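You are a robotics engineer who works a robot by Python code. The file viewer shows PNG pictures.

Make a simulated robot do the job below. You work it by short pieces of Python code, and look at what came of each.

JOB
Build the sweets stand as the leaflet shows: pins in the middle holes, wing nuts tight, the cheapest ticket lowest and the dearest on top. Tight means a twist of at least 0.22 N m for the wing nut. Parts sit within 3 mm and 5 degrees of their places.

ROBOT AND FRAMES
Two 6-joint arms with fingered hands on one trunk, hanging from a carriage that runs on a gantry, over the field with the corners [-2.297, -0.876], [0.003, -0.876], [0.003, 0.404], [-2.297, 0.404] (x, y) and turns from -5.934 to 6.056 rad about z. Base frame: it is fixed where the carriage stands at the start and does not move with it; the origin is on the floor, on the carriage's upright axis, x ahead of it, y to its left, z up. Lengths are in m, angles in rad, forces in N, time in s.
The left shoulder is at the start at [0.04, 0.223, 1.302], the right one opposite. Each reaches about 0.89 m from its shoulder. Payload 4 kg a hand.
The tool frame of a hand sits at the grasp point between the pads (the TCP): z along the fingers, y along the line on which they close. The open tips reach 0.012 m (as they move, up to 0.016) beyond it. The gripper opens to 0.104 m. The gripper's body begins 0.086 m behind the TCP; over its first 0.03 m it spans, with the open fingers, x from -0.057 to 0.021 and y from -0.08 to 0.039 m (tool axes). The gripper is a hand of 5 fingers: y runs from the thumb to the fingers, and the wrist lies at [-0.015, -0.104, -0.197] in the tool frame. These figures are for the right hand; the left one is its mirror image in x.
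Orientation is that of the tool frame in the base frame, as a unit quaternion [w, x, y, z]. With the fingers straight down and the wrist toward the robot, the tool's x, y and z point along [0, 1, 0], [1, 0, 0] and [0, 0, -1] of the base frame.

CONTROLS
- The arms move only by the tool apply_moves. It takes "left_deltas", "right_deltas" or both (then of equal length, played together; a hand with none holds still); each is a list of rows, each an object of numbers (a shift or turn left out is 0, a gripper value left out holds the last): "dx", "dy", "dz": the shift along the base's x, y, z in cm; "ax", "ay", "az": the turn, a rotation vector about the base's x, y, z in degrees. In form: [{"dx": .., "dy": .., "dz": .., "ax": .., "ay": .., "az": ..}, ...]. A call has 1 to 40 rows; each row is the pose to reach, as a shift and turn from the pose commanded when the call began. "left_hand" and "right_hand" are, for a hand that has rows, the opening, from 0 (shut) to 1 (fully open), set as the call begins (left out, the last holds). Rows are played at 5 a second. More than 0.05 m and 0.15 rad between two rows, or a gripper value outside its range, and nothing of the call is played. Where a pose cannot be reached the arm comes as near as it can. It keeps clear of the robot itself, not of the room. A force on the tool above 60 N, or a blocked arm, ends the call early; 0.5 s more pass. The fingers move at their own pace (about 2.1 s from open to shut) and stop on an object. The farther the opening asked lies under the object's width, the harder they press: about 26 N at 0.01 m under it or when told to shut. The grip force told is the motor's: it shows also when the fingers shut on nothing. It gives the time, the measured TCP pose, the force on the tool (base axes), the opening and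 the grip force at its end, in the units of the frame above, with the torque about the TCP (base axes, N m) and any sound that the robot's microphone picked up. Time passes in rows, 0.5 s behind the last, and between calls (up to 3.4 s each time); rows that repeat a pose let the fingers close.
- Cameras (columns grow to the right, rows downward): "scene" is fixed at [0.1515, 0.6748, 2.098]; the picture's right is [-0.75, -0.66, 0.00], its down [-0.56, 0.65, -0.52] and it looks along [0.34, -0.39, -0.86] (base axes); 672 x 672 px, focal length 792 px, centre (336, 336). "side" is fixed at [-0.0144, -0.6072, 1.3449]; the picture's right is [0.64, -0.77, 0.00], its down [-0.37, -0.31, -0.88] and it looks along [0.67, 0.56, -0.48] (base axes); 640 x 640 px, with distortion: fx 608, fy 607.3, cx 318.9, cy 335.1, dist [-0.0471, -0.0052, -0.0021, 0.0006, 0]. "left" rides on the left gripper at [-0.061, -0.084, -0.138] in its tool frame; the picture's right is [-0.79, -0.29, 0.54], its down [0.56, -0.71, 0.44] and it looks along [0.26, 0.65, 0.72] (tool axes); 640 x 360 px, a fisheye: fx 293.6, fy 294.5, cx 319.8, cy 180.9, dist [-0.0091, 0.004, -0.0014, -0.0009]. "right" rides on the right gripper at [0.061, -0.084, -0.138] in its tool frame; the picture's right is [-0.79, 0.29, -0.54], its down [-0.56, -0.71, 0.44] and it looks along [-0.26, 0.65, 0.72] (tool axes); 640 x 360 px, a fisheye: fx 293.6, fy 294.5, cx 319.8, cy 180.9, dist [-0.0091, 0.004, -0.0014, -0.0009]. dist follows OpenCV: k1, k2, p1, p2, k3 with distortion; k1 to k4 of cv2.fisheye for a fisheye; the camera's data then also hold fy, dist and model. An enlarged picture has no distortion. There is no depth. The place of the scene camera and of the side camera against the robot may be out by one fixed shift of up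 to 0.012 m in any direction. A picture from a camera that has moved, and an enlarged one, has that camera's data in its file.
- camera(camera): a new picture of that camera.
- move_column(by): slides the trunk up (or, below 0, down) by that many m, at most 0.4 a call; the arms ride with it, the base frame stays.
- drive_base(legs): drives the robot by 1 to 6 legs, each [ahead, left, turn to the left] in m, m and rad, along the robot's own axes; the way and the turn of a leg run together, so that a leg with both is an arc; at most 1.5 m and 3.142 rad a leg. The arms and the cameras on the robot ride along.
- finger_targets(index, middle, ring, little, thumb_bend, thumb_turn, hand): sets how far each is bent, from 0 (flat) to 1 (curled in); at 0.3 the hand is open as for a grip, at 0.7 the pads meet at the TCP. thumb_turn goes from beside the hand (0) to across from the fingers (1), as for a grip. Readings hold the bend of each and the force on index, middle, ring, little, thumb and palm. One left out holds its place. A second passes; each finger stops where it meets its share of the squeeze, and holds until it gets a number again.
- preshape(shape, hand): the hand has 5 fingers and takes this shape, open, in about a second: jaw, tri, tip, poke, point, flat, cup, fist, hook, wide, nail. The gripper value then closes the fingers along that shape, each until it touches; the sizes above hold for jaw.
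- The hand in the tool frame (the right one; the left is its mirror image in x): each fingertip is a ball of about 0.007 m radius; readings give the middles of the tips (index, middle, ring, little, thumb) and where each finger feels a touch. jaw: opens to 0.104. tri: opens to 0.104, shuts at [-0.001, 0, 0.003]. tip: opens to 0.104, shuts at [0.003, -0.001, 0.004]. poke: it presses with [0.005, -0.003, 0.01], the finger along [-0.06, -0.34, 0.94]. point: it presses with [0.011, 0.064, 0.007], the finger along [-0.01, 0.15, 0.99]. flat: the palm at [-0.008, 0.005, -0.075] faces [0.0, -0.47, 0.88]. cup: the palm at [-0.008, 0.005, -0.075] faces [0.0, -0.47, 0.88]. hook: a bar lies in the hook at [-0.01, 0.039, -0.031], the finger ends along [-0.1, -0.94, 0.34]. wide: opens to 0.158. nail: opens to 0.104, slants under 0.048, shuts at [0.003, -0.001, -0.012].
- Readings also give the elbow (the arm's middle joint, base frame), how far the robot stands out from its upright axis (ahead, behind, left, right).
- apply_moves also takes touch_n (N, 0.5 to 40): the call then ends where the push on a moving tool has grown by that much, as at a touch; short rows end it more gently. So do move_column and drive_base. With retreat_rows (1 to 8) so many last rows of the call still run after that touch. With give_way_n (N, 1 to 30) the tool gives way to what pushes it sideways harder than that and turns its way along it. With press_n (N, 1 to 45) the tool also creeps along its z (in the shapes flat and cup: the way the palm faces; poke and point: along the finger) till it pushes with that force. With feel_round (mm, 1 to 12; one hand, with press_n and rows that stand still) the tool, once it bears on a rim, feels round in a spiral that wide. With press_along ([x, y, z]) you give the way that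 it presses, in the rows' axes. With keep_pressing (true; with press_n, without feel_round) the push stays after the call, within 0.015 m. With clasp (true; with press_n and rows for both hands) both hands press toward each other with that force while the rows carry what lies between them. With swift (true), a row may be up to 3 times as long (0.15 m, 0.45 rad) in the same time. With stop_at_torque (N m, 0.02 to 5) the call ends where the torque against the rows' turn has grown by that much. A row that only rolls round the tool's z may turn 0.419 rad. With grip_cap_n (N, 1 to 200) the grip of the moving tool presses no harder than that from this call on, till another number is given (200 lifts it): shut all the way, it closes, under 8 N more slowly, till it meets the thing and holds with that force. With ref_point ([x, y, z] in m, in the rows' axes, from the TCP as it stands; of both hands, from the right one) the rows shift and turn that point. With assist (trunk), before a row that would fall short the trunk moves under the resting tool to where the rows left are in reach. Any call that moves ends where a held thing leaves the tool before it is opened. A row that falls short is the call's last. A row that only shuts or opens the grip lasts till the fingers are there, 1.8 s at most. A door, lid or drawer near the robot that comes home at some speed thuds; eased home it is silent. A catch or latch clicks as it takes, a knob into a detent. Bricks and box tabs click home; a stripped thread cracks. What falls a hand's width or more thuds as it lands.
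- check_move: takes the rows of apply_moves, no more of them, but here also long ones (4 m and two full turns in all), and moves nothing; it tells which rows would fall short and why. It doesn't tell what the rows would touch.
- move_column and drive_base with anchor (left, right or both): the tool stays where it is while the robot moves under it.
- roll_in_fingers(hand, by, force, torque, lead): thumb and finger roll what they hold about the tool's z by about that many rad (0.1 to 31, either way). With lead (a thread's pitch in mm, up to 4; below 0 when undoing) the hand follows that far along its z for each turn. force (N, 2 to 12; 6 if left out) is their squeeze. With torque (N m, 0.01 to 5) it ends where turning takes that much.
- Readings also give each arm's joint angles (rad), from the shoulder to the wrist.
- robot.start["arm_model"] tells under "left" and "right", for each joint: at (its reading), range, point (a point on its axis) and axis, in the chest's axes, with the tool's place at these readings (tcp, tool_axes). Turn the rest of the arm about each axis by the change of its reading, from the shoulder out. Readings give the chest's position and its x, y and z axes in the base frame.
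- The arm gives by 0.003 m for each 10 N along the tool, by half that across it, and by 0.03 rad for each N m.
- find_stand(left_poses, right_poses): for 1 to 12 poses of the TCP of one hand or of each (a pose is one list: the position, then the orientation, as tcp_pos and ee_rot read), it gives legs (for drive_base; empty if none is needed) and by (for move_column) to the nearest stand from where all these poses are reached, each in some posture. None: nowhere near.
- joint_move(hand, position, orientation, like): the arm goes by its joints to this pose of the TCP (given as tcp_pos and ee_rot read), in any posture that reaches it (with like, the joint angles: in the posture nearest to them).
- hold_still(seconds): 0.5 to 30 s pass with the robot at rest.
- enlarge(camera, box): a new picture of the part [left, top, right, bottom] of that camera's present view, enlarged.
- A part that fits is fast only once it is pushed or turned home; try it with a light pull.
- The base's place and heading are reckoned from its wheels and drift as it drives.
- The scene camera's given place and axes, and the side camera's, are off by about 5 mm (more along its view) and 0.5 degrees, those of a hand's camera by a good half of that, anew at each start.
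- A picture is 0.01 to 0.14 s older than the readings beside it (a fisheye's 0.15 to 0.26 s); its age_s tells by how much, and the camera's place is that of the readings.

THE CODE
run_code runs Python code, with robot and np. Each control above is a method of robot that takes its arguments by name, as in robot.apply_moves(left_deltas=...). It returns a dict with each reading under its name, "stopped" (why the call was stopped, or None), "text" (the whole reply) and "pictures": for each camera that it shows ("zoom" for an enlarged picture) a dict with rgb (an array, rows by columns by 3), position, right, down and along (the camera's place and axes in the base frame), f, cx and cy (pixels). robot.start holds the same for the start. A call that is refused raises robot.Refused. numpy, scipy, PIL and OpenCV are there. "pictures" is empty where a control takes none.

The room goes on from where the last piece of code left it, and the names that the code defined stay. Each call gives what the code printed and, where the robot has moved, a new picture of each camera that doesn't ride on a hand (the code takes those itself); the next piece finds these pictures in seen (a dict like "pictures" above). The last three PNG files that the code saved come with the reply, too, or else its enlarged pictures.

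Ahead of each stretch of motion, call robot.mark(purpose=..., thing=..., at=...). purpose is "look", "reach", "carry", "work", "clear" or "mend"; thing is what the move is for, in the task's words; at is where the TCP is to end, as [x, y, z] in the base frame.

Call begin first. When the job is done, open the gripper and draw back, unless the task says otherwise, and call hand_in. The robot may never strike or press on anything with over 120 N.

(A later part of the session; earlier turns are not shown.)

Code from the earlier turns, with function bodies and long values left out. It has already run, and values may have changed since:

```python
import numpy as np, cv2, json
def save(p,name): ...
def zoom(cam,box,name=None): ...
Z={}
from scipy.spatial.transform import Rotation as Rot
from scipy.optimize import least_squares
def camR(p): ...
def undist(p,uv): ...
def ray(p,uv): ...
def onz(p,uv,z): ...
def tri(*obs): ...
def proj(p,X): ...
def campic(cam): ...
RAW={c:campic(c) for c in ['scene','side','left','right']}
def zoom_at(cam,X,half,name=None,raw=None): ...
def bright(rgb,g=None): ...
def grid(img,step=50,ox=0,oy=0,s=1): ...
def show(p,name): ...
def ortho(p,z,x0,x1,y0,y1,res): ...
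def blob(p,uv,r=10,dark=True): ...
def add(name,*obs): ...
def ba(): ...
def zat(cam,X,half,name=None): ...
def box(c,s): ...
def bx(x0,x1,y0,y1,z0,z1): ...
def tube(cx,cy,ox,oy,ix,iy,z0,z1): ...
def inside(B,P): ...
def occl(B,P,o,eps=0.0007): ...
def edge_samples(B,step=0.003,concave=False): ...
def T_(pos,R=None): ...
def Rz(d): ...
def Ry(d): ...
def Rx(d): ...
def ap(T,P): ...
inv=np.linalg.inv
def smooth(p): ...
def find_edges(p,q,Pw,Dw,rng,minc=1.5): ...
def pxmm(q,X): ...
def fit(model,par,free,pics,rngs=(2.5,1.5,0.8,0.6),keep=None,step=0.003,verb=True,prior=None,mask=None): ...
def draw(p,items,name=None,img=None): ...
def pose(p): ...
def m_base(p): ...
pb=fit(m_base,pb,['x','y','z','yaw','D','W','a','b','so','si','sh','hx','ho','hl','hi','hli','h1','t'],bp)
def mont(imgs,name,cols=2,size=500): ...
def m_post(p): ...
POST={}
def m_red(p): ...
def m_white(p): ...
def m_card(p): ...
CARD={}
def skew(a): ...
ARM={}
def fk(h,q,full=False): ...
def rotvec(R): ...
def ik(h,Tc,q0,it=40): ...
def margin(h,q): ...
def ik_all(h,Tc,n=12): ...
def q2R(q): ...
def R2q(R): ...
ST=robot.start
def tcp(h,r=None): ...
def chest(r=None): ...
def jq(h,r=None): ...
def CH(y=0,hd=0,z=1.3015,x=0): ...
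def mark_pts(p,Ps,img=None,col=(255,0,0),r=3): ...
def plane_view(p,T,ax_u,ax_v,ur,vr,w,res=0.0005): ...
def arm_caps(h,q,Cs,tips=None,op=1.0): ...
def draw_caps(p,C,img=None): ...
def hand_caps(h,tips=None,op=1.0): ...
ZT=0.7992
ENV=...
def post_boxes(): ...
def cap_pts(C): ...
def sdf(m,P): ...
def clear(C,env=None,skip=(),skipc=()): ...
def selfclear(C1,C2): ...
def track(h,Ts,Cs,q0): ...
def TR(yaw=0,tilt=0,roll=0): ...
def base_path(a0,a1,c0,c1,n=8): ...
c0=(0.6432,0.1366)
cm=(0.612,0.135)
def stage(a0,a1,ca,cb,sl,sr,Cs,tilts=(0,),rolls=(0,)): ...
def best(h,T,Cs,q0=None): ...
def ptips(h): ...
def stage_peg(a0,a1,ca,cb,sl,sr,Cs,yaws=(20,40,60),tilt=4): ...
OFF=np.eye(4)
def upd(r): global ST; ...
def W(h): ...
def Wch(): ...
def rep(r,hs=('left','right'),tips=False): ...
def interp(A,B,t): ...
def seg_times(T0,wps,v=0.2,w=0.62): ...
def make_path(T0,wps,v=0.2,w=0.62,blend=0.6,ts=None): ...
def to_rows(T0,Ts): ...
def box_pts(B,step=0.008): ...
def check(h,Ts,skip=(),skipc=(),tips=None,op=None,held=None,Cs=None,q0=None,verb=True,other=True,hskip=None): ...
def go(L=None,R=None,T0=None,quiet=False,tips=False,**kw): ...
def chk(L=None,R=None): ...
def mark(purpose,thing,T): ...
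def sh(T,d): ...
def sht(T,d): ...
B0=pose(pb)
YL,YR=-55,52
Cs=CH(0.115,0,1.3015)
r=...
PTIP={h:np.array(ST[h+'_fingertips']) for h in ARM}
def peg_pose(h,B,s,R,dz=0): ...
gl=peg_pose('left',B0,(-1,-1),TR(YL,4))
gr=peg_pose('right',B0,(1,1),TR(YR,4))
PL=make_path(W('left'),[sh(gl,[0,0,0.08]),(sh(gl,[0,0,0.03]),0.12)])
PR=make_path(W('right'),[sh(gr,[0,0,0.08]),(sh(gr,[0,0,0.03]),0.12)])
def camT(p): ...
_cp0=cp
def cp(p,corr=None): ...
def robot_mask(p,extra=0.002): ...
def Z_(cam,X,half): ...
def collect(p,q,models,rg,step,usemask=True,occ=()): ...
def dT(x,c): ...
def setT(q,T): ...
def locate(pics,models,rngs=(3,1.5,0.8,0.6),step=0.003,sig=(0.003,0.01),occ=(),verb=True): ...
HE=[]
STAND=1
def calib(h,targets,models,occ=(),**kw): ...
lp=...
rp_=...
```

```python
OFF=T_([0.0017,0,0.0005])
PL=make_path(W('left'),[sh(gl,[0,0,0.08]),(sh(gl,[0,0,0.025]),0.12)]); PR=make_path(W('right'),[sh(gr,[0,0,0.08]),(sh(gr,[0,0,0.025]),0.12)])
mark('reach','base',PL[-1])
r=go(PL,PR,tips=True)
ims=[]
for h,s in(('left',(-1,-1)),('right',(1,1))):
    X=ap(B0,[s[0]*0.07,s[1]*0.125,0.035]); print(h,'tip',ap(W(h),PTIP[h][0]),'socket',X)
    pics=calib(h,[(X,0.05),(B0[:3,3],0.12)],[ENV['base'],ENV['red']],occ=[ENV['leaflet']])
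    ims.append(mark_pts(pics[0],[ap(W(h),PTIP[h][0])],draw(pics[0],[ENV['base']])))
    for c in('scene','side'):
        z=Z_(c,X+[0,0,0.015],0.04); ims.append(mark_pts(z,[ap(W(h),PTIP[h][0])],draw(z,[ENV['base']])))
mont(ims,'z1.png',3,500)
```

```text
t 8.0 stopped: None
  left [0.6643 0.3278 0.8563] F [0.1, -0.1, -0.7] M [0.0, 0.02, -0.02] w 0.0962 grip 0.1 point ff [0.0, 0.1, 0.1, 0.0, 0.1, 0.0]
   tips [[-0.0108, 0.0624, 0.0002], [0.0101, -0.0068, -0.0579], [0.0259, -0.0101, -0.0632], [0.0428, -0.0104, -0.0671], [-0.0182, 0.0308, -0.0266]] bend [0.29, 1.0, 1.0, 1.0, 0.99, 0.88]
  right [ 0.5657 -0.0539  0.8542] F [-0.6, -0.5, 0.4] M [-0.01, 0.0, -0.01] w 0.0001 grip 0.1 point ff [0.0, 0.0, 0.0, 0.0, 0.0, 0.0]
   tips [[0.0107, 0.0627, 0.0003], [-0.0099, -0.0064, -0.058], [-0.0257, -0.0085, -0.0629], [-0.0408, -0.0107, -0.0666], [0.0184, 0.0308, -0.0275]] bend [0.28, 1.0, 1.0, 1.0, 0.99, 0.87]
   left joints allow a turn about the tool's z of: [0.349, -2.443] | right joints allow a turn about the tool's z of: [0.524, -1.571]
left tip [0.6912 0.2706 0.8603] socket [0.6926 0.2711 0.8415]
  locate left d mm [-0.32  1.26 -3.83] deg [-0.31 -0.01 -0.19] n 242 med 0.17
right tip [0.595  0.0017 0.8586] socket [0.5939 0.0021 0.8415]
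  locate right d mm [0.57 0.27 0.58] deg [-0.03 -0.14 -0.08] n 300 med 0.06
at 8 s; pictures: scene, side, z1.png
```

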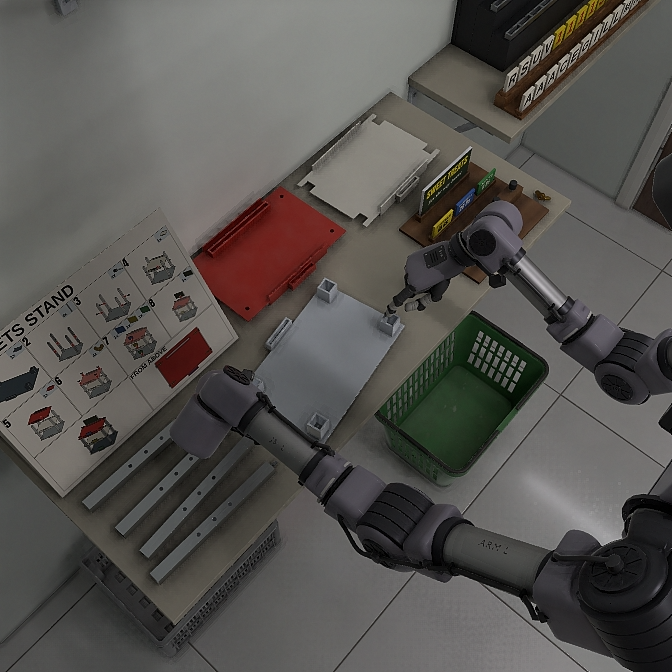

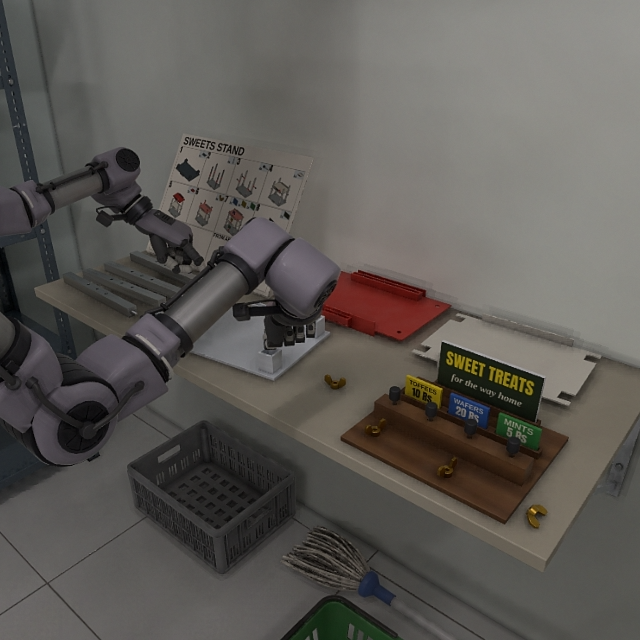

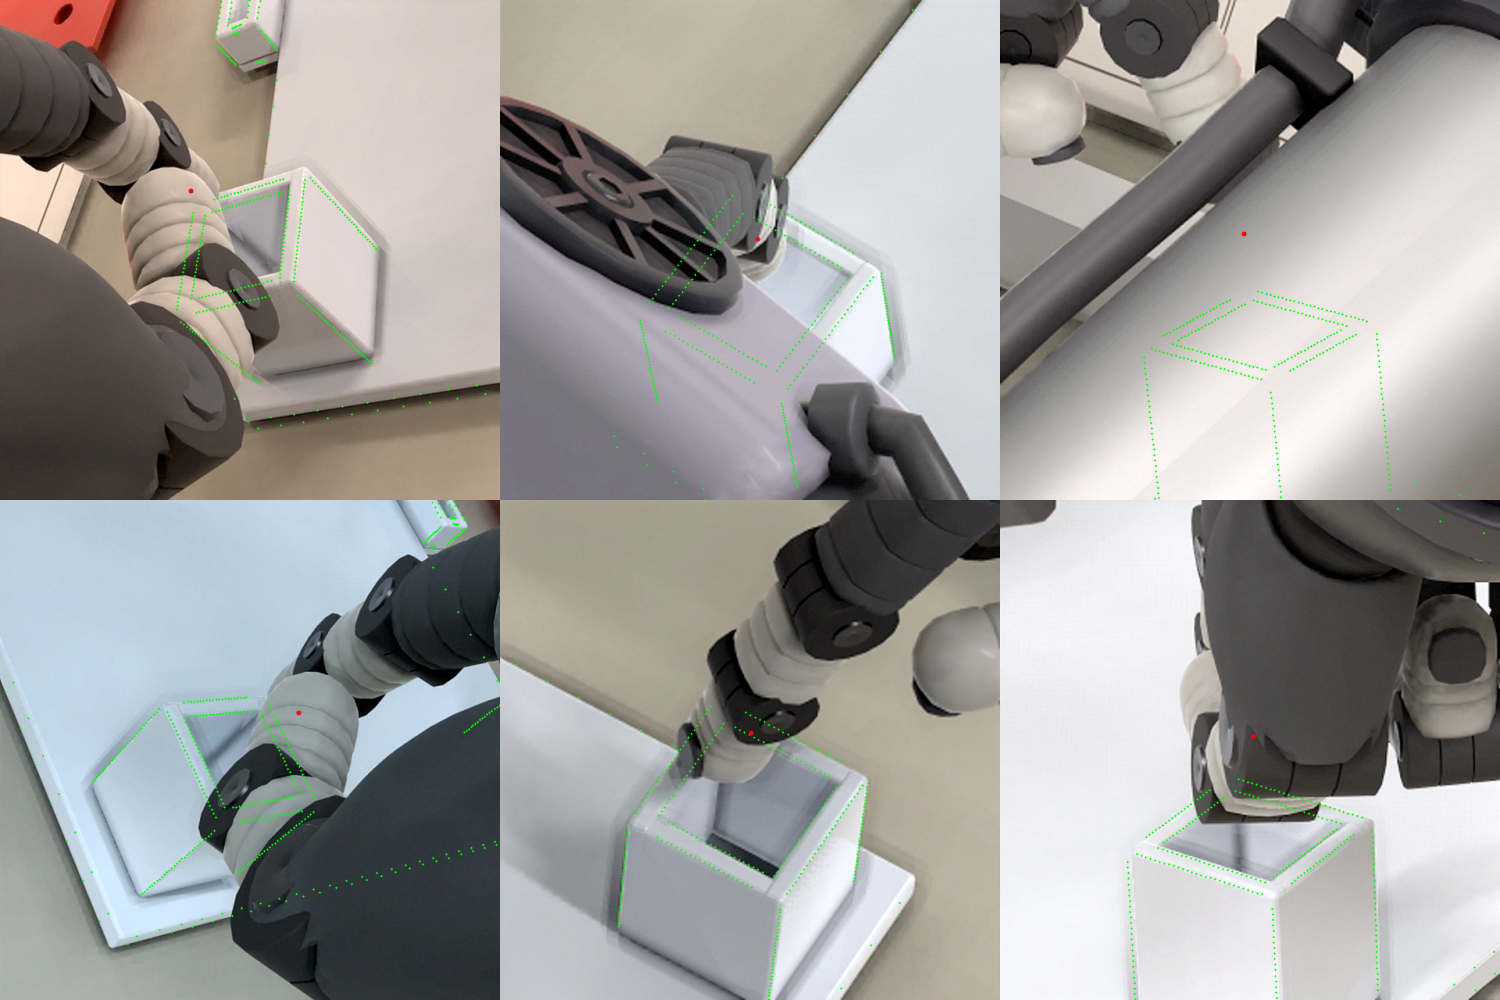

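```python
HE.pop(-2)
X=ap(B0,[-0.07,-0.125,0.035]); pics=calib('left',[(X,0.05),(B0[:3,3]+[0.03,0.03,0],0.09),([0.57,0.2,0.82],0.07)],[ENV['base'],ENV['red']],occ=[ENV['leaflet']],rngs=(1.2,0.8,0.6))
PL=make_path(W('left'),[(gl,0.03)],blend=0.2); PR=make_path(W('right'),[(gr,0.03)],blend=0.2)
mark('reach','base',gl)
r=go(PL,PR,tips=True,touch_n=5)
X=ap(B0,[0.07,0.125,0.035]); mont([draw(p,[ENV['base']]) for p in pics]+[bright(Z_('scene',X+[0,0,0.01],0.04)['rgb'])],'z1.png',2,500)
```

```text
locate left d mm [0.66 0.92 0.33] deg [-0.05  0.07 -0.23] n 216 med 0.08
t 9.9 stopped: None
  left [0.6667 0.3282 0.8291] F [0.5, 0.4, 0.2] M [0.0, 0.04, -0.01] w 0.0962 grip 0.0 point ff [0.1, 0.0, 0.0, 0.0, 0.0, 0.1]
   tips [[-0.0108, 0.0624, 0.0002], [0.0101, -0.0068, -0.0579], [0.0259, -0.0101, -0.0632], [0.0428, -0.0104, -0.0671], [-0.0182, 0.0308, -0.0266]] bend [0.29, 1.0, 1.0, 1.0, 0.99, 0.88]
  right [ 0.5643 -0.0555  0.8316] F [0.9, -0.3, -0.1] M [-0.04, 0.0, -0.01] w 0.0001 grip 0.0 point ff [0.1, 0.1, 0.0, 0.0, 0.0, 0.0]
   tips [[0.0107, 0.0627, 0.0003], [-0.0099, -0.0064, -0.058], [-0.0257, -0.0085, -0.0629], [-0.0408, -0.0107, -0.0666], [0.0184, 0.0308, -0.0275]] bend [0.28, 1.0, 1.0, 1.0, 0.99, 0.87]
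   left joints allow a turn about the tool's z of: [0.175, -2.269] | right joints allow a turn about the tool's z of: [0.698, -1.396]
at 10 s; pictures: scene, side, z1.png
```

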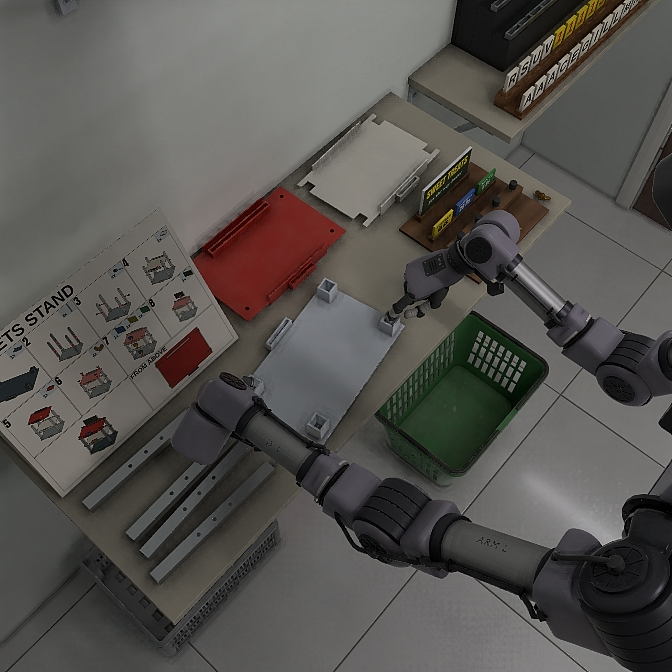

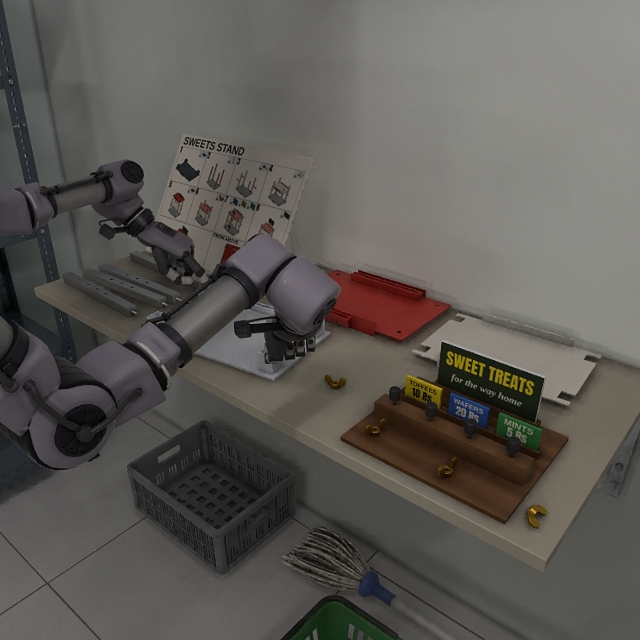

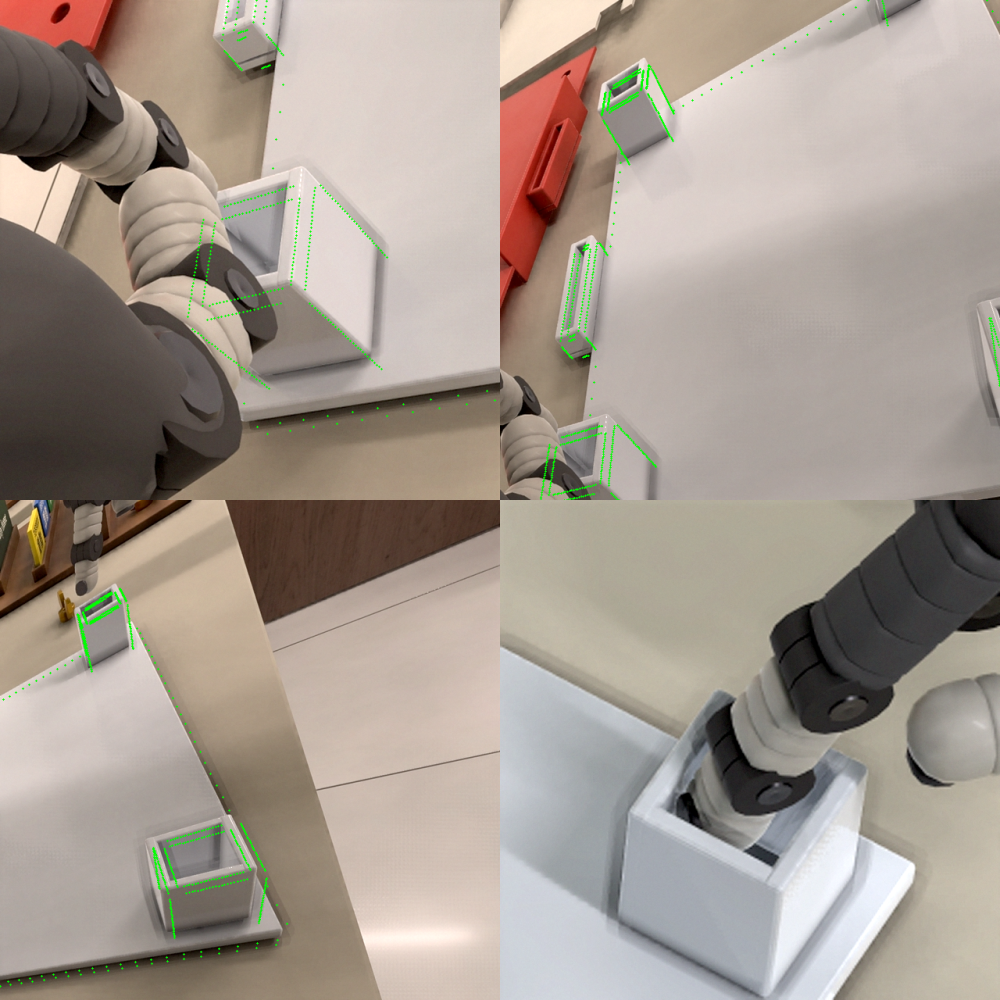

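```python
HE.pop()
old=pics
for p in old: p.pop('Tw',None)
T=locate(old,[ENV['base'],ENV['red']],occ=[ENV['leaflet']],rngs=(6,5,4,3,2,1.5,1,0.6),sig=(0.01,0.02))
X=ap(B0,[-0.07,-0.125,0.035])
new=[Z_('left',X,0.05),Z_('left',B0[:3,3]+[0.03,0.03,0],0.09),Z_('left',[0.57,0.2,0.82],0.07)]
T=locate(new,[ENV['base'],ENV['red']],occ=[ENV['leaflet']],rngs=(6,5,4,3,2,1.5,1,0.6),sig=(0.01,0.02))
print(ap(inv(tcp('left')),new[0]['position']),np.degrees(rotvec((inv(tcp('left'))@camT(new[0]))[:3,:3]@(inv(tcp('left',robot.start))@camT(RAW['left']))[:3,:3].T)))
print((chest()@fk('left',jq('left'))-tcp('left'))[:3],ST['chest position'])
mont([draw(p,[ENV['base'],ENV['red']]) for p in old+new],'z1.png',3,500)
```

```text
locate left d mm [-2.49  2.72 -0.85] deg [ 0.21  0.06 -0.04] n 525 med 0.09
  locate left d mm [-1.39  4.18  0.09] deg [ 0.16 -0.06  0.06] n 531 med 0.09
[-0.0621 -0.0854 -0.1397] [0.0527 0.1138 0.1169]
[[ 0.0015 -0.0021 -0.0005 -0.0003]
 [-0.0021 -0.0014 -0.0011  0.0007]
 [-0.0009  0.0006  0.      0.0004]] [0.0003, 0.115, 1.3019]
at 10 s; pictures: z1.png
```

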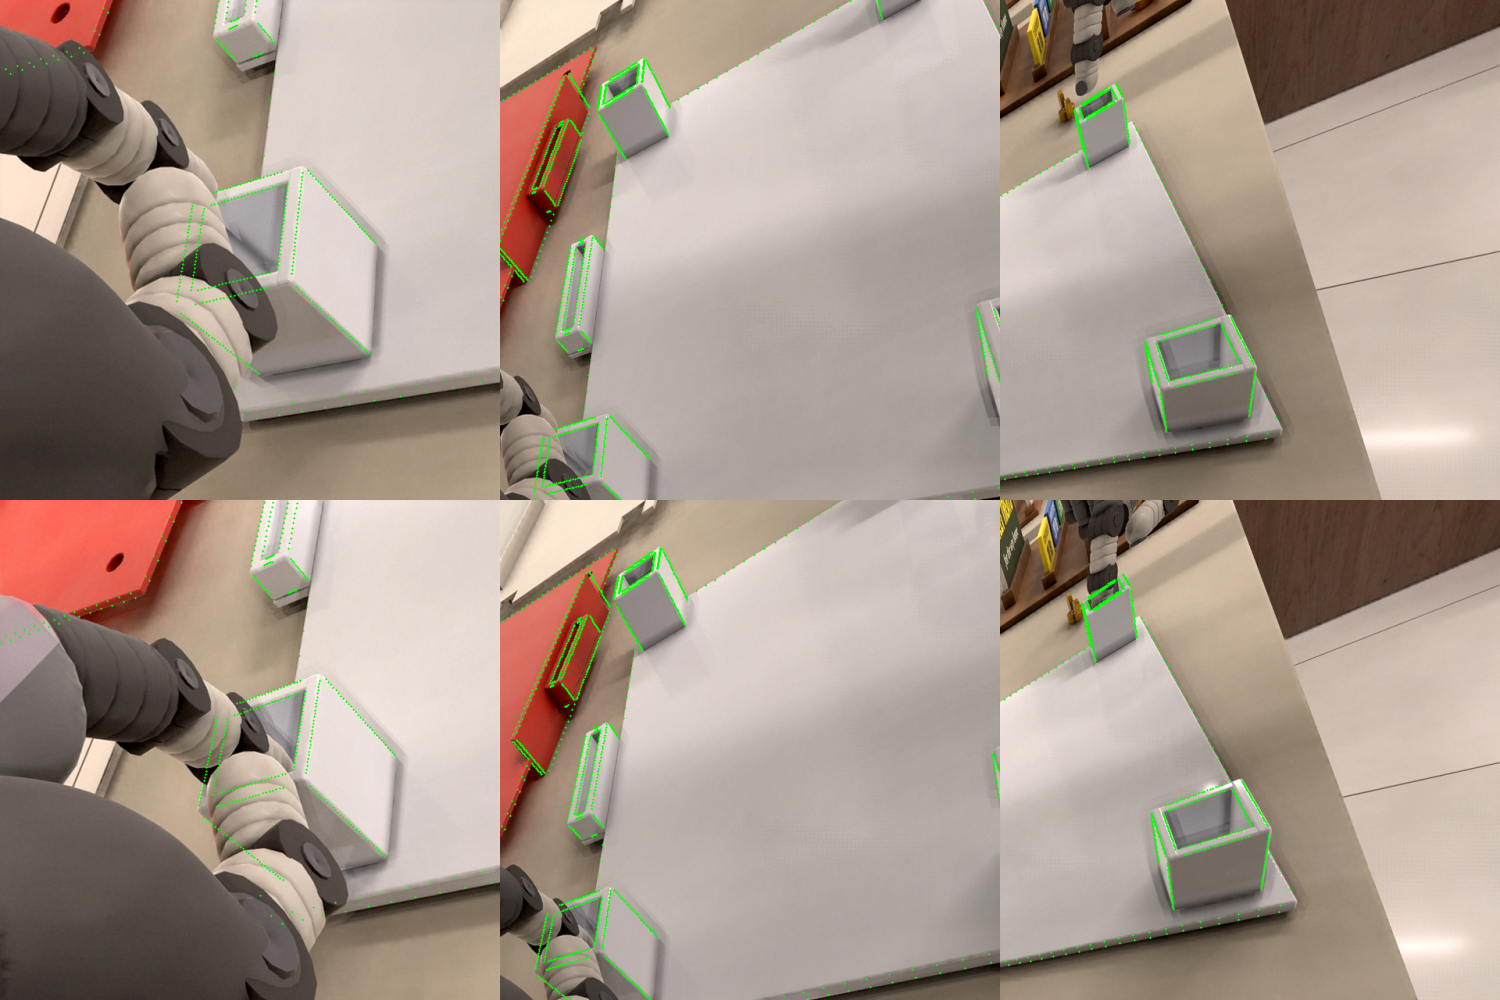

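```python
for pp,rr in((old,old[0]['st']),(new,ST)): HE.append(('left',camT(pp[0]),pp[0]['Tw'],STAND,tcp('left',rr)))
HE=[e for i,e in enumerate(HE)]; print([(e[0],np.round((e[2][:3,3]-e[1][:3,3])*1000,1)) for e in HE])
ENV['nut1']=([bx(-.02,.02,-.02,.02,0,0.022)],T_([0.632,-0.105,ZT]))
def Bat(a,c): return T_([c[0],c[1],0.8065],Rz(a))
def B1(t): 
    u=min(1,t/0.4); u=u*u*(3-2*u)*0.5+u*0.5
    return Bat(189.1+(275-189.1)*t,np.array(c0)+(np.array(cm)-c0)*u)
def pegs(B,sl,sr,yl,yr): return peg_pose('left',B,sl,TR(yl,4)),peg_pose('right',B,sr,TR(yr,4))
BP=box_pts(ENV['base'][0])
print(min((float(sdf(ENV[n],ap(B1(t),BP)).min()),n,t) for t in np.linspace(0,1,21) for n in ENV if n not in('base','table')))
def ease(n): t=np.arange(1,n+1)/n; return t*t*(3-2*t)
def ease2(n,a=0.2):
    t=np.arange(1,n+1)/n; v=1/(1-a); return np.where(t<a,v*t*t/(2*a),np.where(t>1-a,1-v*(1-t)**2/(2*a),v*(t-a/2)))
def S1(t): return pegs(B1(t),(-1,-1),(1,1),YL,YR-4*t)
P=[S1(t) for t in np.linspace(0,1,21)]; check('left',[p[0] for p in P],skip=('base',),other=False); check('right',[p[1] for p in P],skip=('base',),other=False); chk([p[0] for p in P],[p[1] for p in P])
P=[S1(t) for t in 0.12*np.arange(1,7)/6]
mark('work','base',S1(1)[0])
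r=go([p[0] for p in P],[p[1] for p in P],tips=True,touch_n=16)
```

```text
[('left', array([2.7, 0.6, 2. ])), ('right', array([0.4, 0.4, 0.5])), ('right', array([ 1.3, -0.3,  0.5])), ('left', array([0.2, 2.4, 0.7])), ('left', array([1.3, 3.9, 1.6]))]
(0.016180413186421404, 'red', np.float64(0.25))
  left 21 rows; margin 0.28 maxdq 0.12 clear (0.0283, 'table', 't0', 0) self (9,) held (9,) q [ 0.05 -0.13  1.91  0.45 -1.53 -0.9 ]
  IK fails at row 20 of 21 [0.7097 0.0226 0.8304] [ 1.0494 -0.1317  0.2732  0.5411 -0.8401 -1.0079]
  check_move: every row is in reach
left fingertips at the last pose, as now bent (base frame): [[0.48, 0.193, 0.835], [0.455, 0.266, 0.888], [0.466, 0.278, 0.892], [0.478, 0.288, 0.896], [0.455, 0.217, 0.859]]
right fingertips at the last pose, as now bent (base frame): [[0.742, 0.077, 0.834], [0.709, 0.009, 0.887], [0.719, -0.004, 0.892], [0.729, -0.016, 0.895], [0.714, 0.057, 0.858]]
t 11.9 stopped: None
  left [0.6389 0.3343 0.8343] F [12.0, -0.3, 1.3] M [-0.14, 0.0, 0.64] w 0.0 grip 0.0 point ff [12.9, 0.0, 0.0, 0.0, 0.0, 0.0]
   tips [[-0.0116, 0.0655, -0.0006], [0.0101, -0.0068, -0.0579], [0.0259, -0.0101, -0.0632], [0.0428, -0.0104, -0.0671], [-0.0182, 0.0308, -0.0266]] bend [0.27, 1.0, 1.0, 1.0, 0.99, 0.88]
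  right [ 0.5799 -0.0611  0.8279] F [-7.9, -2.7, 0.6] M [-0.01, -0.03, 0.39] w 0.0959 grip 0.1 point ff [8.8, 0.0, 0.0, 0.0, 0.0, 0.1]
   tips [[0.0107, 0.0589, 0.0], [-0.0099, -0.0064, -0.058], [-0.0257, -0.0085, -0.0629], [-0.0408, -0.0107, -0.0666], [0.0184, 0.0308, -0.0275]] bend [0.32, 1.0, 1.0, 1.0, 0.99, 0.87]
   left_touch: [[-0.015, 0.0624, -0.0016], -, -, -, -] | right_touch: [[0.0082, 0.066, -0.0028], -, -, -, -] | left joints allow a turn about the tool's z of: [0.524, -2.618] | right joints allow a turn about the tool's z of: [0.698, -1.222]
at 12 s; pictures: scene, side
```

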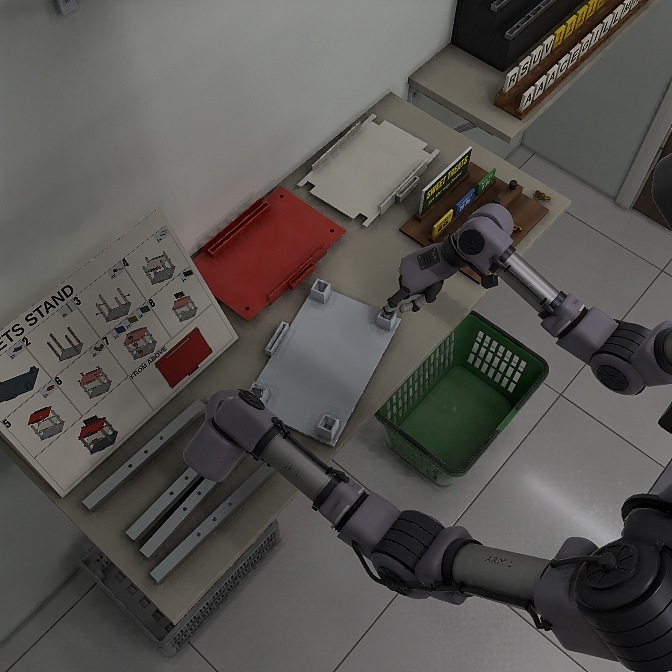

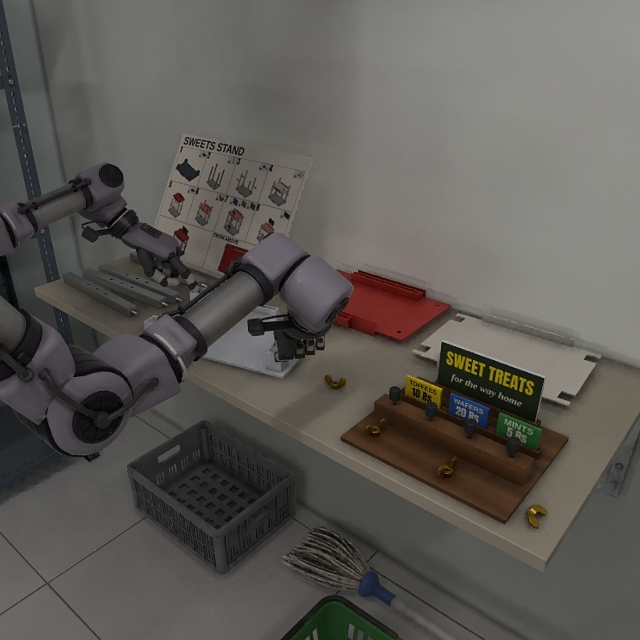

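```python
C0={'left':P[-1][0],'right':P[-1][1]}
def S1b(t):
    u=np.clip((t-0.12)/0.03,0,1); a,b=pegs(B1(t),(-1,-1),(1,1),YL,YR-0.48-12*(t-0.12)/0.88)
    return sh(a,[0,0,-0.009*u]),sh(b,[0,0,-0.007*u])
ts=0.12+0.88*ease2(22,0.25); P=[S1b(t) for t in ts]
PL=[p[0] for p in P]; PR=[p[1] for p in P]
check('left',PL,skip=('base',),other=False); check('right',PR,skip=('base',),other=False); chk(PL,PR)
# end by easing the fingers back to the sockets' middles
e=S1b(0.975); PL+=[interp(PL[-1],e[0],0.5),e[0]]; PR+=[interp(PR[-1],e[1],0.5),e[1]]
r=go(PL,PR,T0=C0,tips=True); C0={'left':PL[-1],'right':PR[-1]}
```

```text
left 22 rows; margin 0.28 maxdq 0.08 clear (0.0203, 'table', 't0', 3) self (9,) held (9,) q [ 0.05 -0.12  1.89  0.46 -1.5  -0.91]
  right 22 rows; margin 0.23 maxdq 0.06 clear (0.0213, 'table', 't0', 2) self (9,) held (9,) q [ 0.83 -0.18  0.64  0.34 -0.9  -0.73]
  check_move: every row is in reach
left fingertips at the last pose, as now bent (base frame): [[0.473, 0.191, 0.822], [0.45, 0.266, 0.875], [0.461, 0.278, 0.879], [0.474, 0.287, 0.883], [0.448, 0.217, 0.846]]
right fingertips at the last pose, as now bent (base frame): [[0.741, 0.074, 0.829], [0.699, 0.015, 0.882], [0.708, 0.001, 0.887], [0.716, -0.013, 0.891], [0.713, 0.061, 0.854]]
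t 17.2 stopped: None
  left [0.4558 0.2564 0.8225] F [-0.9, 0.2, 0.6] M [0.01, -0.01, -0.02] w 0.0 grip 0.1 point ff [2.5, 0.1, 0.1, 0.1, 0.1, 0.0]
   tips [[-0.0128, 0.0678, -0.001], [0.0101, -0.0068, -0.0579], [0.0259, -0.0101, -0.0632], [0.0428, -0.0104, -0.0671], [-0.0182, 0.0308, -0.0266]] bend [0.24, 1.0, 1.0, 1.0, 0.99, 0.88]
  right [0.6984 0.0194 0.8221] F [-1.2, -5.5, -2.1] M [-0.15, 0.11, -0.21] w 0.0001 grip 0.0 point ff [6.1, 0.0, 0.0, 0.0, 0.1, 0.0]
   tips [[0.0121, 0.0653, -0.0014], [-0.0099, -0.0064, -0.058], [-0.0257, -0.0085, -0.0629], [-0.0408, -0.0107, -0.0666], [0.0184, 0.0308, -0.0275]] bend [0.26, 1.0, 1.0, 1.0, 0.99, 0.87]
   left_touch: [[-0.0169, 0.0755, 0.0021], -, -, -, -] | right_touch: [[0.0151, 0.0716, 0.0026], -, -, -, -] | left joints allow a turn about the tool's z of: [0.873, -0.175] | right joints allow a turn about the tool's z of: [1.396, -0.175]
at 17 s; pictures: scene, side
```

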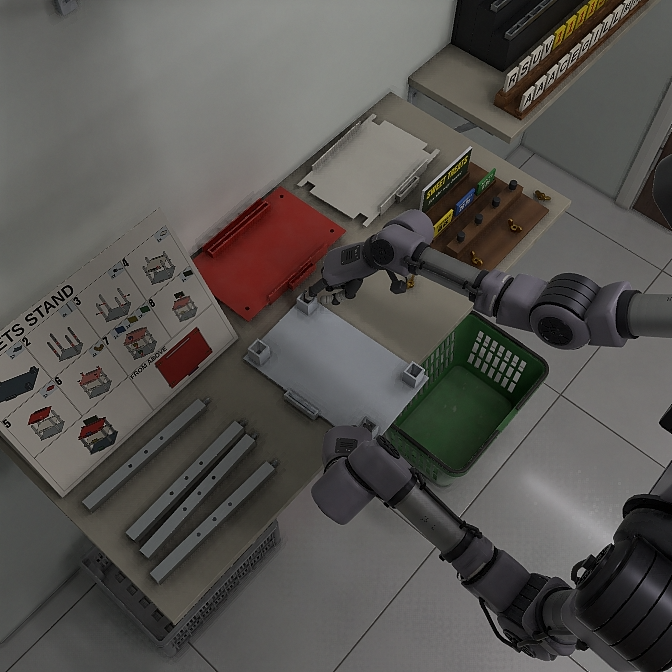

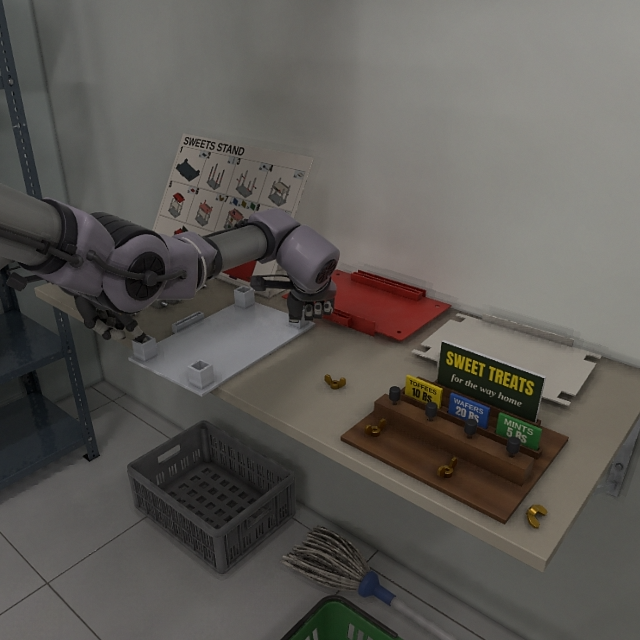

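```python
def fitT(models,idx,pics,rngs=(3,1.5,0.8,0.6),step=0.003,dof=(0,1,5),sig=(0.02,0.2),occ=(),verb=True,c=None,name=''):
    """move the models listed in idx rigidly; dof among x y z rx ry rz (world)"""
    models=[tuple(m) for m in models]; T0=[m[1] for m in models]; c=T0[idx[0]][:3,3] if c is None else np.array(c); x=np.zeros(len(dof)); dof=list(dof); Q=[cp(p) for p in pics]
    S=np.array([sig[0]]*3+[sig[1]]*3)[dof] if len(sig)==2 else np.array(sig)[dof]
    def full(x): y=np.zeros(6); y[dof]=x; return y
    for rg in rngs:
        D=dT(full(x),c); ms=[(models[i][0],D@T0[i])+models[i][2:] for i in idx]; oth=[m for i,m in enumerate(models) if i not in idx]+list(occ)
        data=[(q,collect(p,q,ms,rg,step,occ=oth)) for p,q in zip(pics,Q)]
        def f(x):
            D=dT(full(x),c)
            return np.concatenate([((proj(q,ap(D@T0[idx[mi]],P))-e)*n).sum(1)/k/0.25 for q,d in data for mi,P,e,n,k in d]+[x/S])
        s=least_squares(f,x,loss='cauchy',f_scale=max(1,rg),x_scale=np.array([.001]*3+[.005]*3)[dof],max_nfev=25); x=s.x
    y=full(x); 
    if verb: print('  fit',name,'d mm',np.round(y[:3]*1000,2),'deg',np.round(np.degrees(y[3:]),2),'n',[sum(len(a[1]) for a in d) for q,d in data],'med %.2f'%(np.median(np.abs(s.fun))*0.25),'in %.2f'%np.mean(np.abs(s.fun)<1.5))
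    return dT(y,c)@T0[idx[0]]
def yawof(T): return np.degrees(np.arctan2(T[1,0],T[0,0]))
S=cp(RAW['scene']); a=onz(S,(259,347),0.8415); b=onz(S,(414,368),0.8415); c=(a+b)/2; d=a-b; yaw=np.degrees(np.arctan2(d[1],d[0]))-np.degrees(np.arctan2(0.125,-0.07))+360; print(c,yaw)
Bm=Bat(yaw,c); pics=[Z_(cam,c,0.17) for cam in('scene','side')]
Bm=fitT([(ENV['base'][0],Bm)],[0],pics,rngs=(5,4,3,1.5,0.8,0.6),name='base'); print(Bm[:3,3],yawof(Bm)%360); ENV['base']=(ENV['base'][0],Bm)
zp=Z_('scene',[0.66,0.47,0.81],0.17)
zh=Z_('side',W('right')[:3,3]+[0,0,0.02],0.08); zl=Z_('side',W('left')[:3,3]+[0,0,0.02],0.08)
mont([draw(p,[ENV['base']]) for p in pics]+[draw(zp,[ENV['post%d'%i] for i in POST]),bright(zh['rgb']),bright(zl['rgb']),bright(campic('left')['rgb'])],'z1.png',3,640)
```

```text
[0.615  0.1325 0.8415] 273.32036241261676
  fit base d mm [-0.8   2.31  0.  ] deg [ 0.    0.   -0.69] n [236, 166] med 0.18 in 0.86
[0.6142 0.1348 0.8065] 272.62656064157835
at 17 s; pictures: z1.png
```

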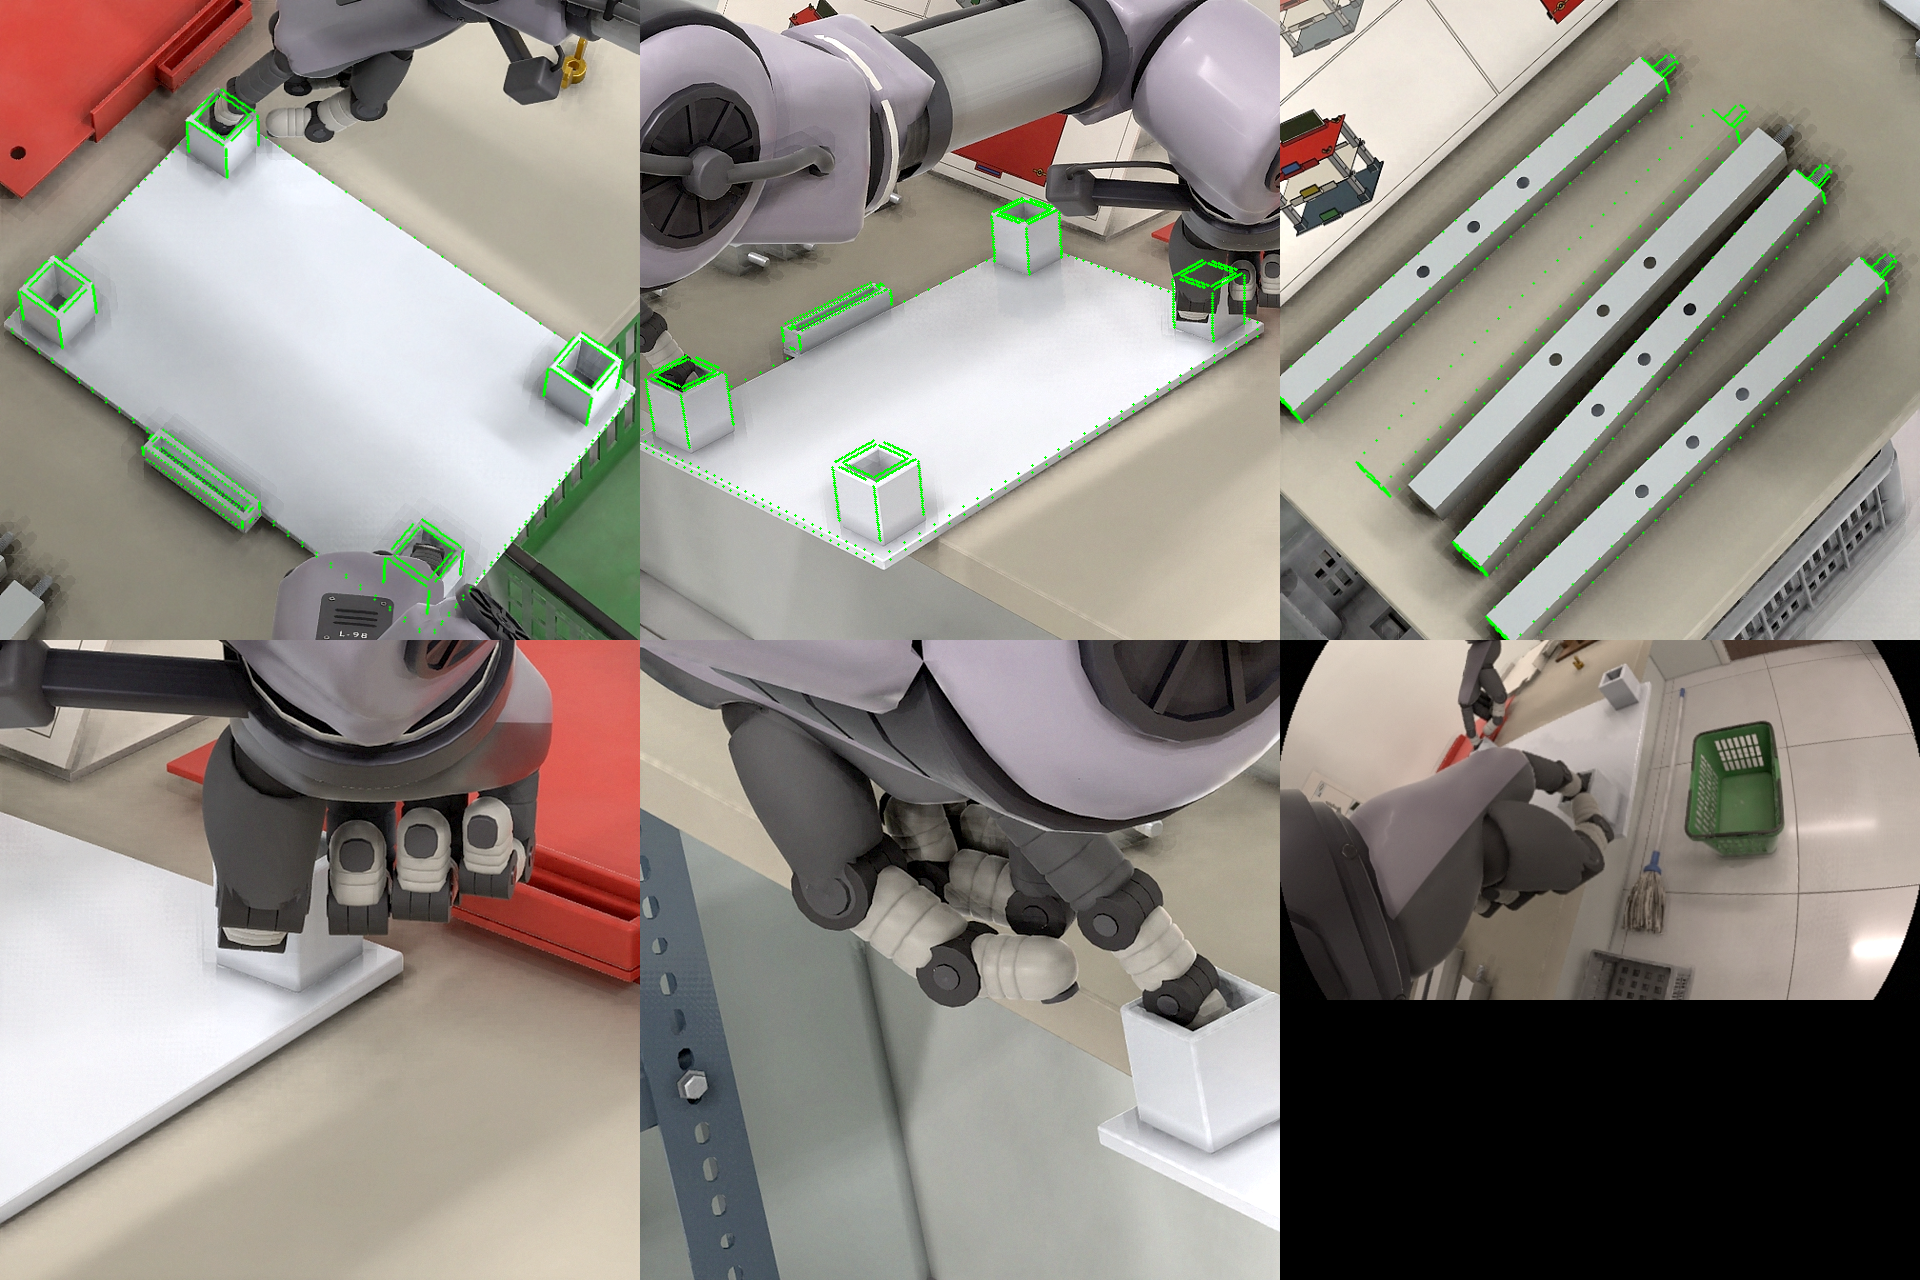

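```python
S=cp(zp); hs=[onz(S,blob(zp,np.array(uv)*672/640,10),0.8191) for uv in [(275,359),(323,310),(370,262)]]; d=hs[0]-hs[2]
POST[3].update(x=hs[1][0],y=hs[1][1],yaw=np.degrees(np.arctan2(-d[0],d[1]))); print(hs,POST[3]['yaw'])
PB=[bx(-.01,.01,-.01,.01,-.13,.13)]
for i in POST:
    POST[i]['z']=0.8092; T=fitT([(PB,pose(POST[i]))],[0],[zp],rngs=(1.5,1,0.6),name='post%d'%i); ENV['post%d'%i]=(post_boxes(),T); print(T[:3,3],ap(T,[0,0,0.144]))
cm2=Bm[:3,3][:2].copy(); a2=yawof(Bm)%360; cf=np.array([0.62,0.168])
def B2(t,end=362.4):
    u=np.clip((t-0.55)/0.45,0,1)**1.6
    return Bat(a2+(end-a2)*t,cm2+(cf-cm2)*u)
print(min((float(sdf(ENV[n],ap(B2(t),BP)).min()),n,t) for t in np.linspace(0,1,41) for n in ENV if n not in('base','table')))
def S2(t):
    a,b=pegs(B2(t),(-1,1),(1,-1),-42-13*t,58); return sh(a,[0,0,-0.008]),sh(b,[0,0,-0.008])
g2=S2(0)
PL=make_path(W('left'),[(sh(W('left'),[0,0,0.06]),0.1),sh(g2[0],[0,0,0.06]),(sh(g2[0],[0,0,0.03]),0.1)]); PR=make_path(W('right'),[(sh(W('right'),[0,0,0.06]),0.1),sh(g2[1],[0,0,0.06]),(sh(g2[1],[0,0,0.03]),0.1)])
ql=check('left',PL[2:],other=False); qr=check('right',PR[2:],other=False); chk(PL,PR)
P=[S2(t) for t in np.linspace(0,1,21)]; a=check('left',[p[0] for p in P],skip=('base',),other=False,q0=ql); a=check('right',[p[1] for p in P],skip=('base',),other=False,q0=qr)
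```

```text
[array([0.6577, 0.5019, 0.8191]), array([0.6587, 0.4669, 0.8191]), array([0.6598, 0.4318, 0.8191])] 1.7239571496837391
  fit post1 d mm [0.01 0.03 0.  ] deg [0.   0.   0.05] n [100] med 0.05 in 1.00
[0.5719 0.4856 0.8092] [0.5679 0.3416 0.8092]
  fit post2 d mm [-0.02  0.17  0.  ] deg [0.   0.   0.09] n [101] med 0.05 in 0.99
[0.623  0.4712 0.8092] [0.6308 0.3274 0.8092]
  fit post3 d mm [0.05 0.08 0.  ] deg [ 0.    0.   -0.01] n [81] med 0.04 in 1.00
[0.6588 0.467  0.8092] [0.6631 0.3231 0.8092]
  fit post4 d mm [ 0.06 -0.    0.  ] deg [0. 0. 0.] n [105] med 0.04 in 0.99
[0.746  0.4803 0.8092] [0.7427 0.3363 0.8092]
(0.006138428178333349, 'post3', np.float64(1.0))
  left 12 rows; margin 0.29 maxdq 0.18 clear (0.0098, 'base', 't0', 0) self (9,) held (9,) q [ 0.78 -0.07  0.86  0.43 -1.1  -0.79]
  right 12 rows; margin 0.19 maxdq 0.18 clear (0.0097, 'base', 't0', 0) self (9,) held (9,) q [ 0.13 -0.2   1.88  0.4  -1.61 -0.93]
  check_move: right hand would fall short: row 9, 10, 11, 12, 13, 14 (row 9: the arm would meet the robot's body; short by 0.007 m and 0.017 rad; another posture of the arm reaches the last pose; with assist the robot looks for a place from which the rows are in reach)
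left fingertips at the last pose, as now bent (base frame): [[0.739, 0.205, 0.857], [0.695, 0.275, 0.908], [0.703, 0.289, 0.913], [0.713, 0.301, 0.917], [0.706, 0.227, 0.88]]
right fingertips at the last pose, as now bent (base frame): [[0.494, 0.067, 0.859], [0.473, -0.01, 0.91], [0.485, -0.021, 0.915], [0.497, -0.031, 0.918], [0.47, 0.039, 
  left 21 rows; margin 0.33 maxdq 0.14 clear (0.0219, 'table', 't0', 0) self (9,) held (9,) q [ 0.23  0.18  1.65  0.75 -1.43 -0.89]
  right 21 rows; margin 0.22 maxdq 0.12 clear (0.0221, 'table', 't0', 2) self (9,) held (9,) q [ 0.83 -0.07  0.7   0.59 -1.15 -1.11]
at 17 s; pictures: scene, side
```

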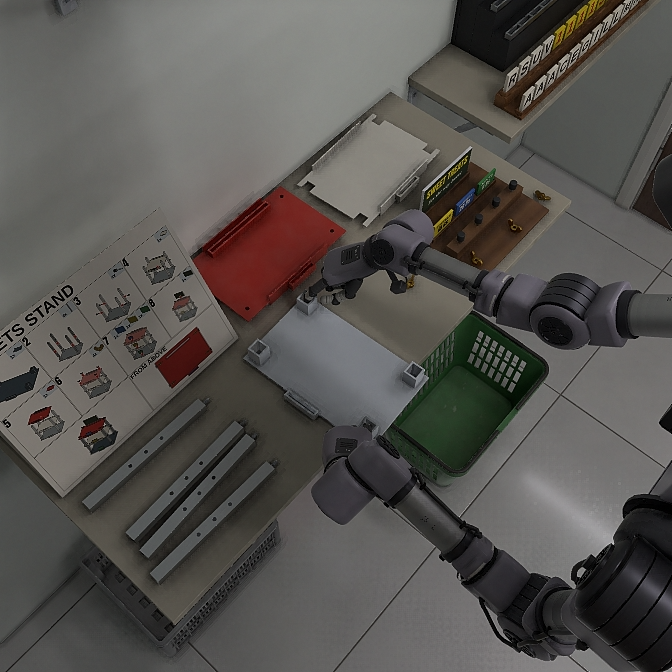

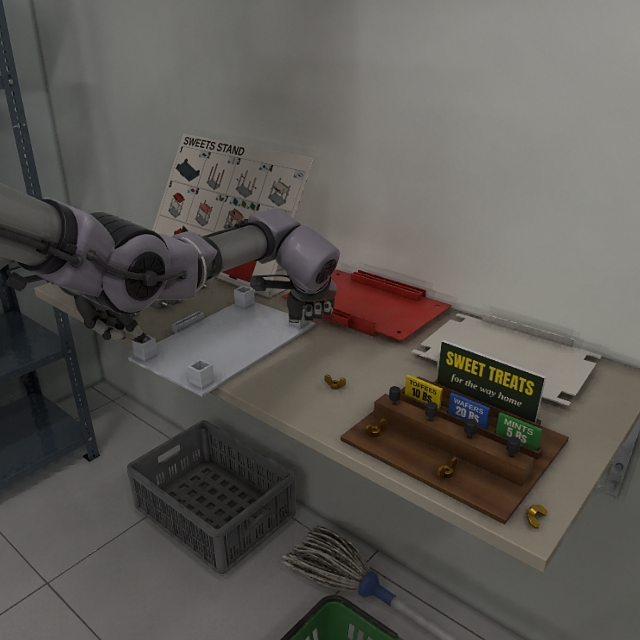

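```python
def chk(L=None,R=None,n_=420):
    P={h:p for h,p in(('left',L),('right',R)) if p is not None}; n=max(len(p) for p in P.values())
    t=robot.check_move(**{h+'_deltas':to_rows(W(h),list(p)+[p[-1]]*(n-len(p))) for h,p in P.items()})['text']
    t=' | '.join(l for l in t.split('\n') if 'fingertips' not in l); print('  check_move:',t[:n_]); return 'every row' in t
cf=np.array([0.62,0.166])
for yr in (68,76,84):
    def S2(t):
        a,b=pegs(B2(t),(-1,1),(1,-1),-42-13*t,yr+(55-yr)*t); return sh(a,[0,0,-0.008]),sh(b,[0,0,-0.008])
    g2=S2(0)
    PL=make_path(W('left'),[(sh(W('left'),[0,0,0.06]),0.1),sh(g2[0],[0,0,0.06]),(sh(g2[0],[0,0,0.03]),0.1)]); PR=make_path(W('right'),[(sh(W('right'),[0,0,0.06]),0.1),sh(g2[1],[0,0,0.06]),(sh(g2[1],[0,0,0.03]),0.1)])
    P=[S2(t) for t in np.linspace(0,1,21)]; n=max(len(PL),len(PR))
    print(yr); ok=chk(PL+[PL[-1]]*(n-len(PL))+[p[0] for p in P],PR+[PR[-1]]*(n-len(PR))+[p[1] for p in P]); check('right',PR[2:],other=False)
```

```text
68
  check_move: every row is in reach
  right 11 rows; margin 0.22 maxdq 0.18 clear (0.0121, 'base', 't0', 0) self (9,) held (9,) q [ 0.21 -0.14  1.8   0.52 -1.68 -1.03]
76
  check_move: every row is in reach
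  right 11 rows; margin 0.22 maxdq 0.18 clear (0.0114, 'base', 't0', 0) self (9,) held (9,) q [ 0.28 -0.11  1.71  0.59 -1.74 -1.13]
84
  check_move: every row is in reach
  right 12 rows; margin 0.18 maxdq 0.18 clear (0.0114, 'base', 't0', 0) self (9,) held (9,) q [ 0.35 -0.09  1.61  0.64 -1.8  -1.24]
at 17 s; pictures: scene, side
```

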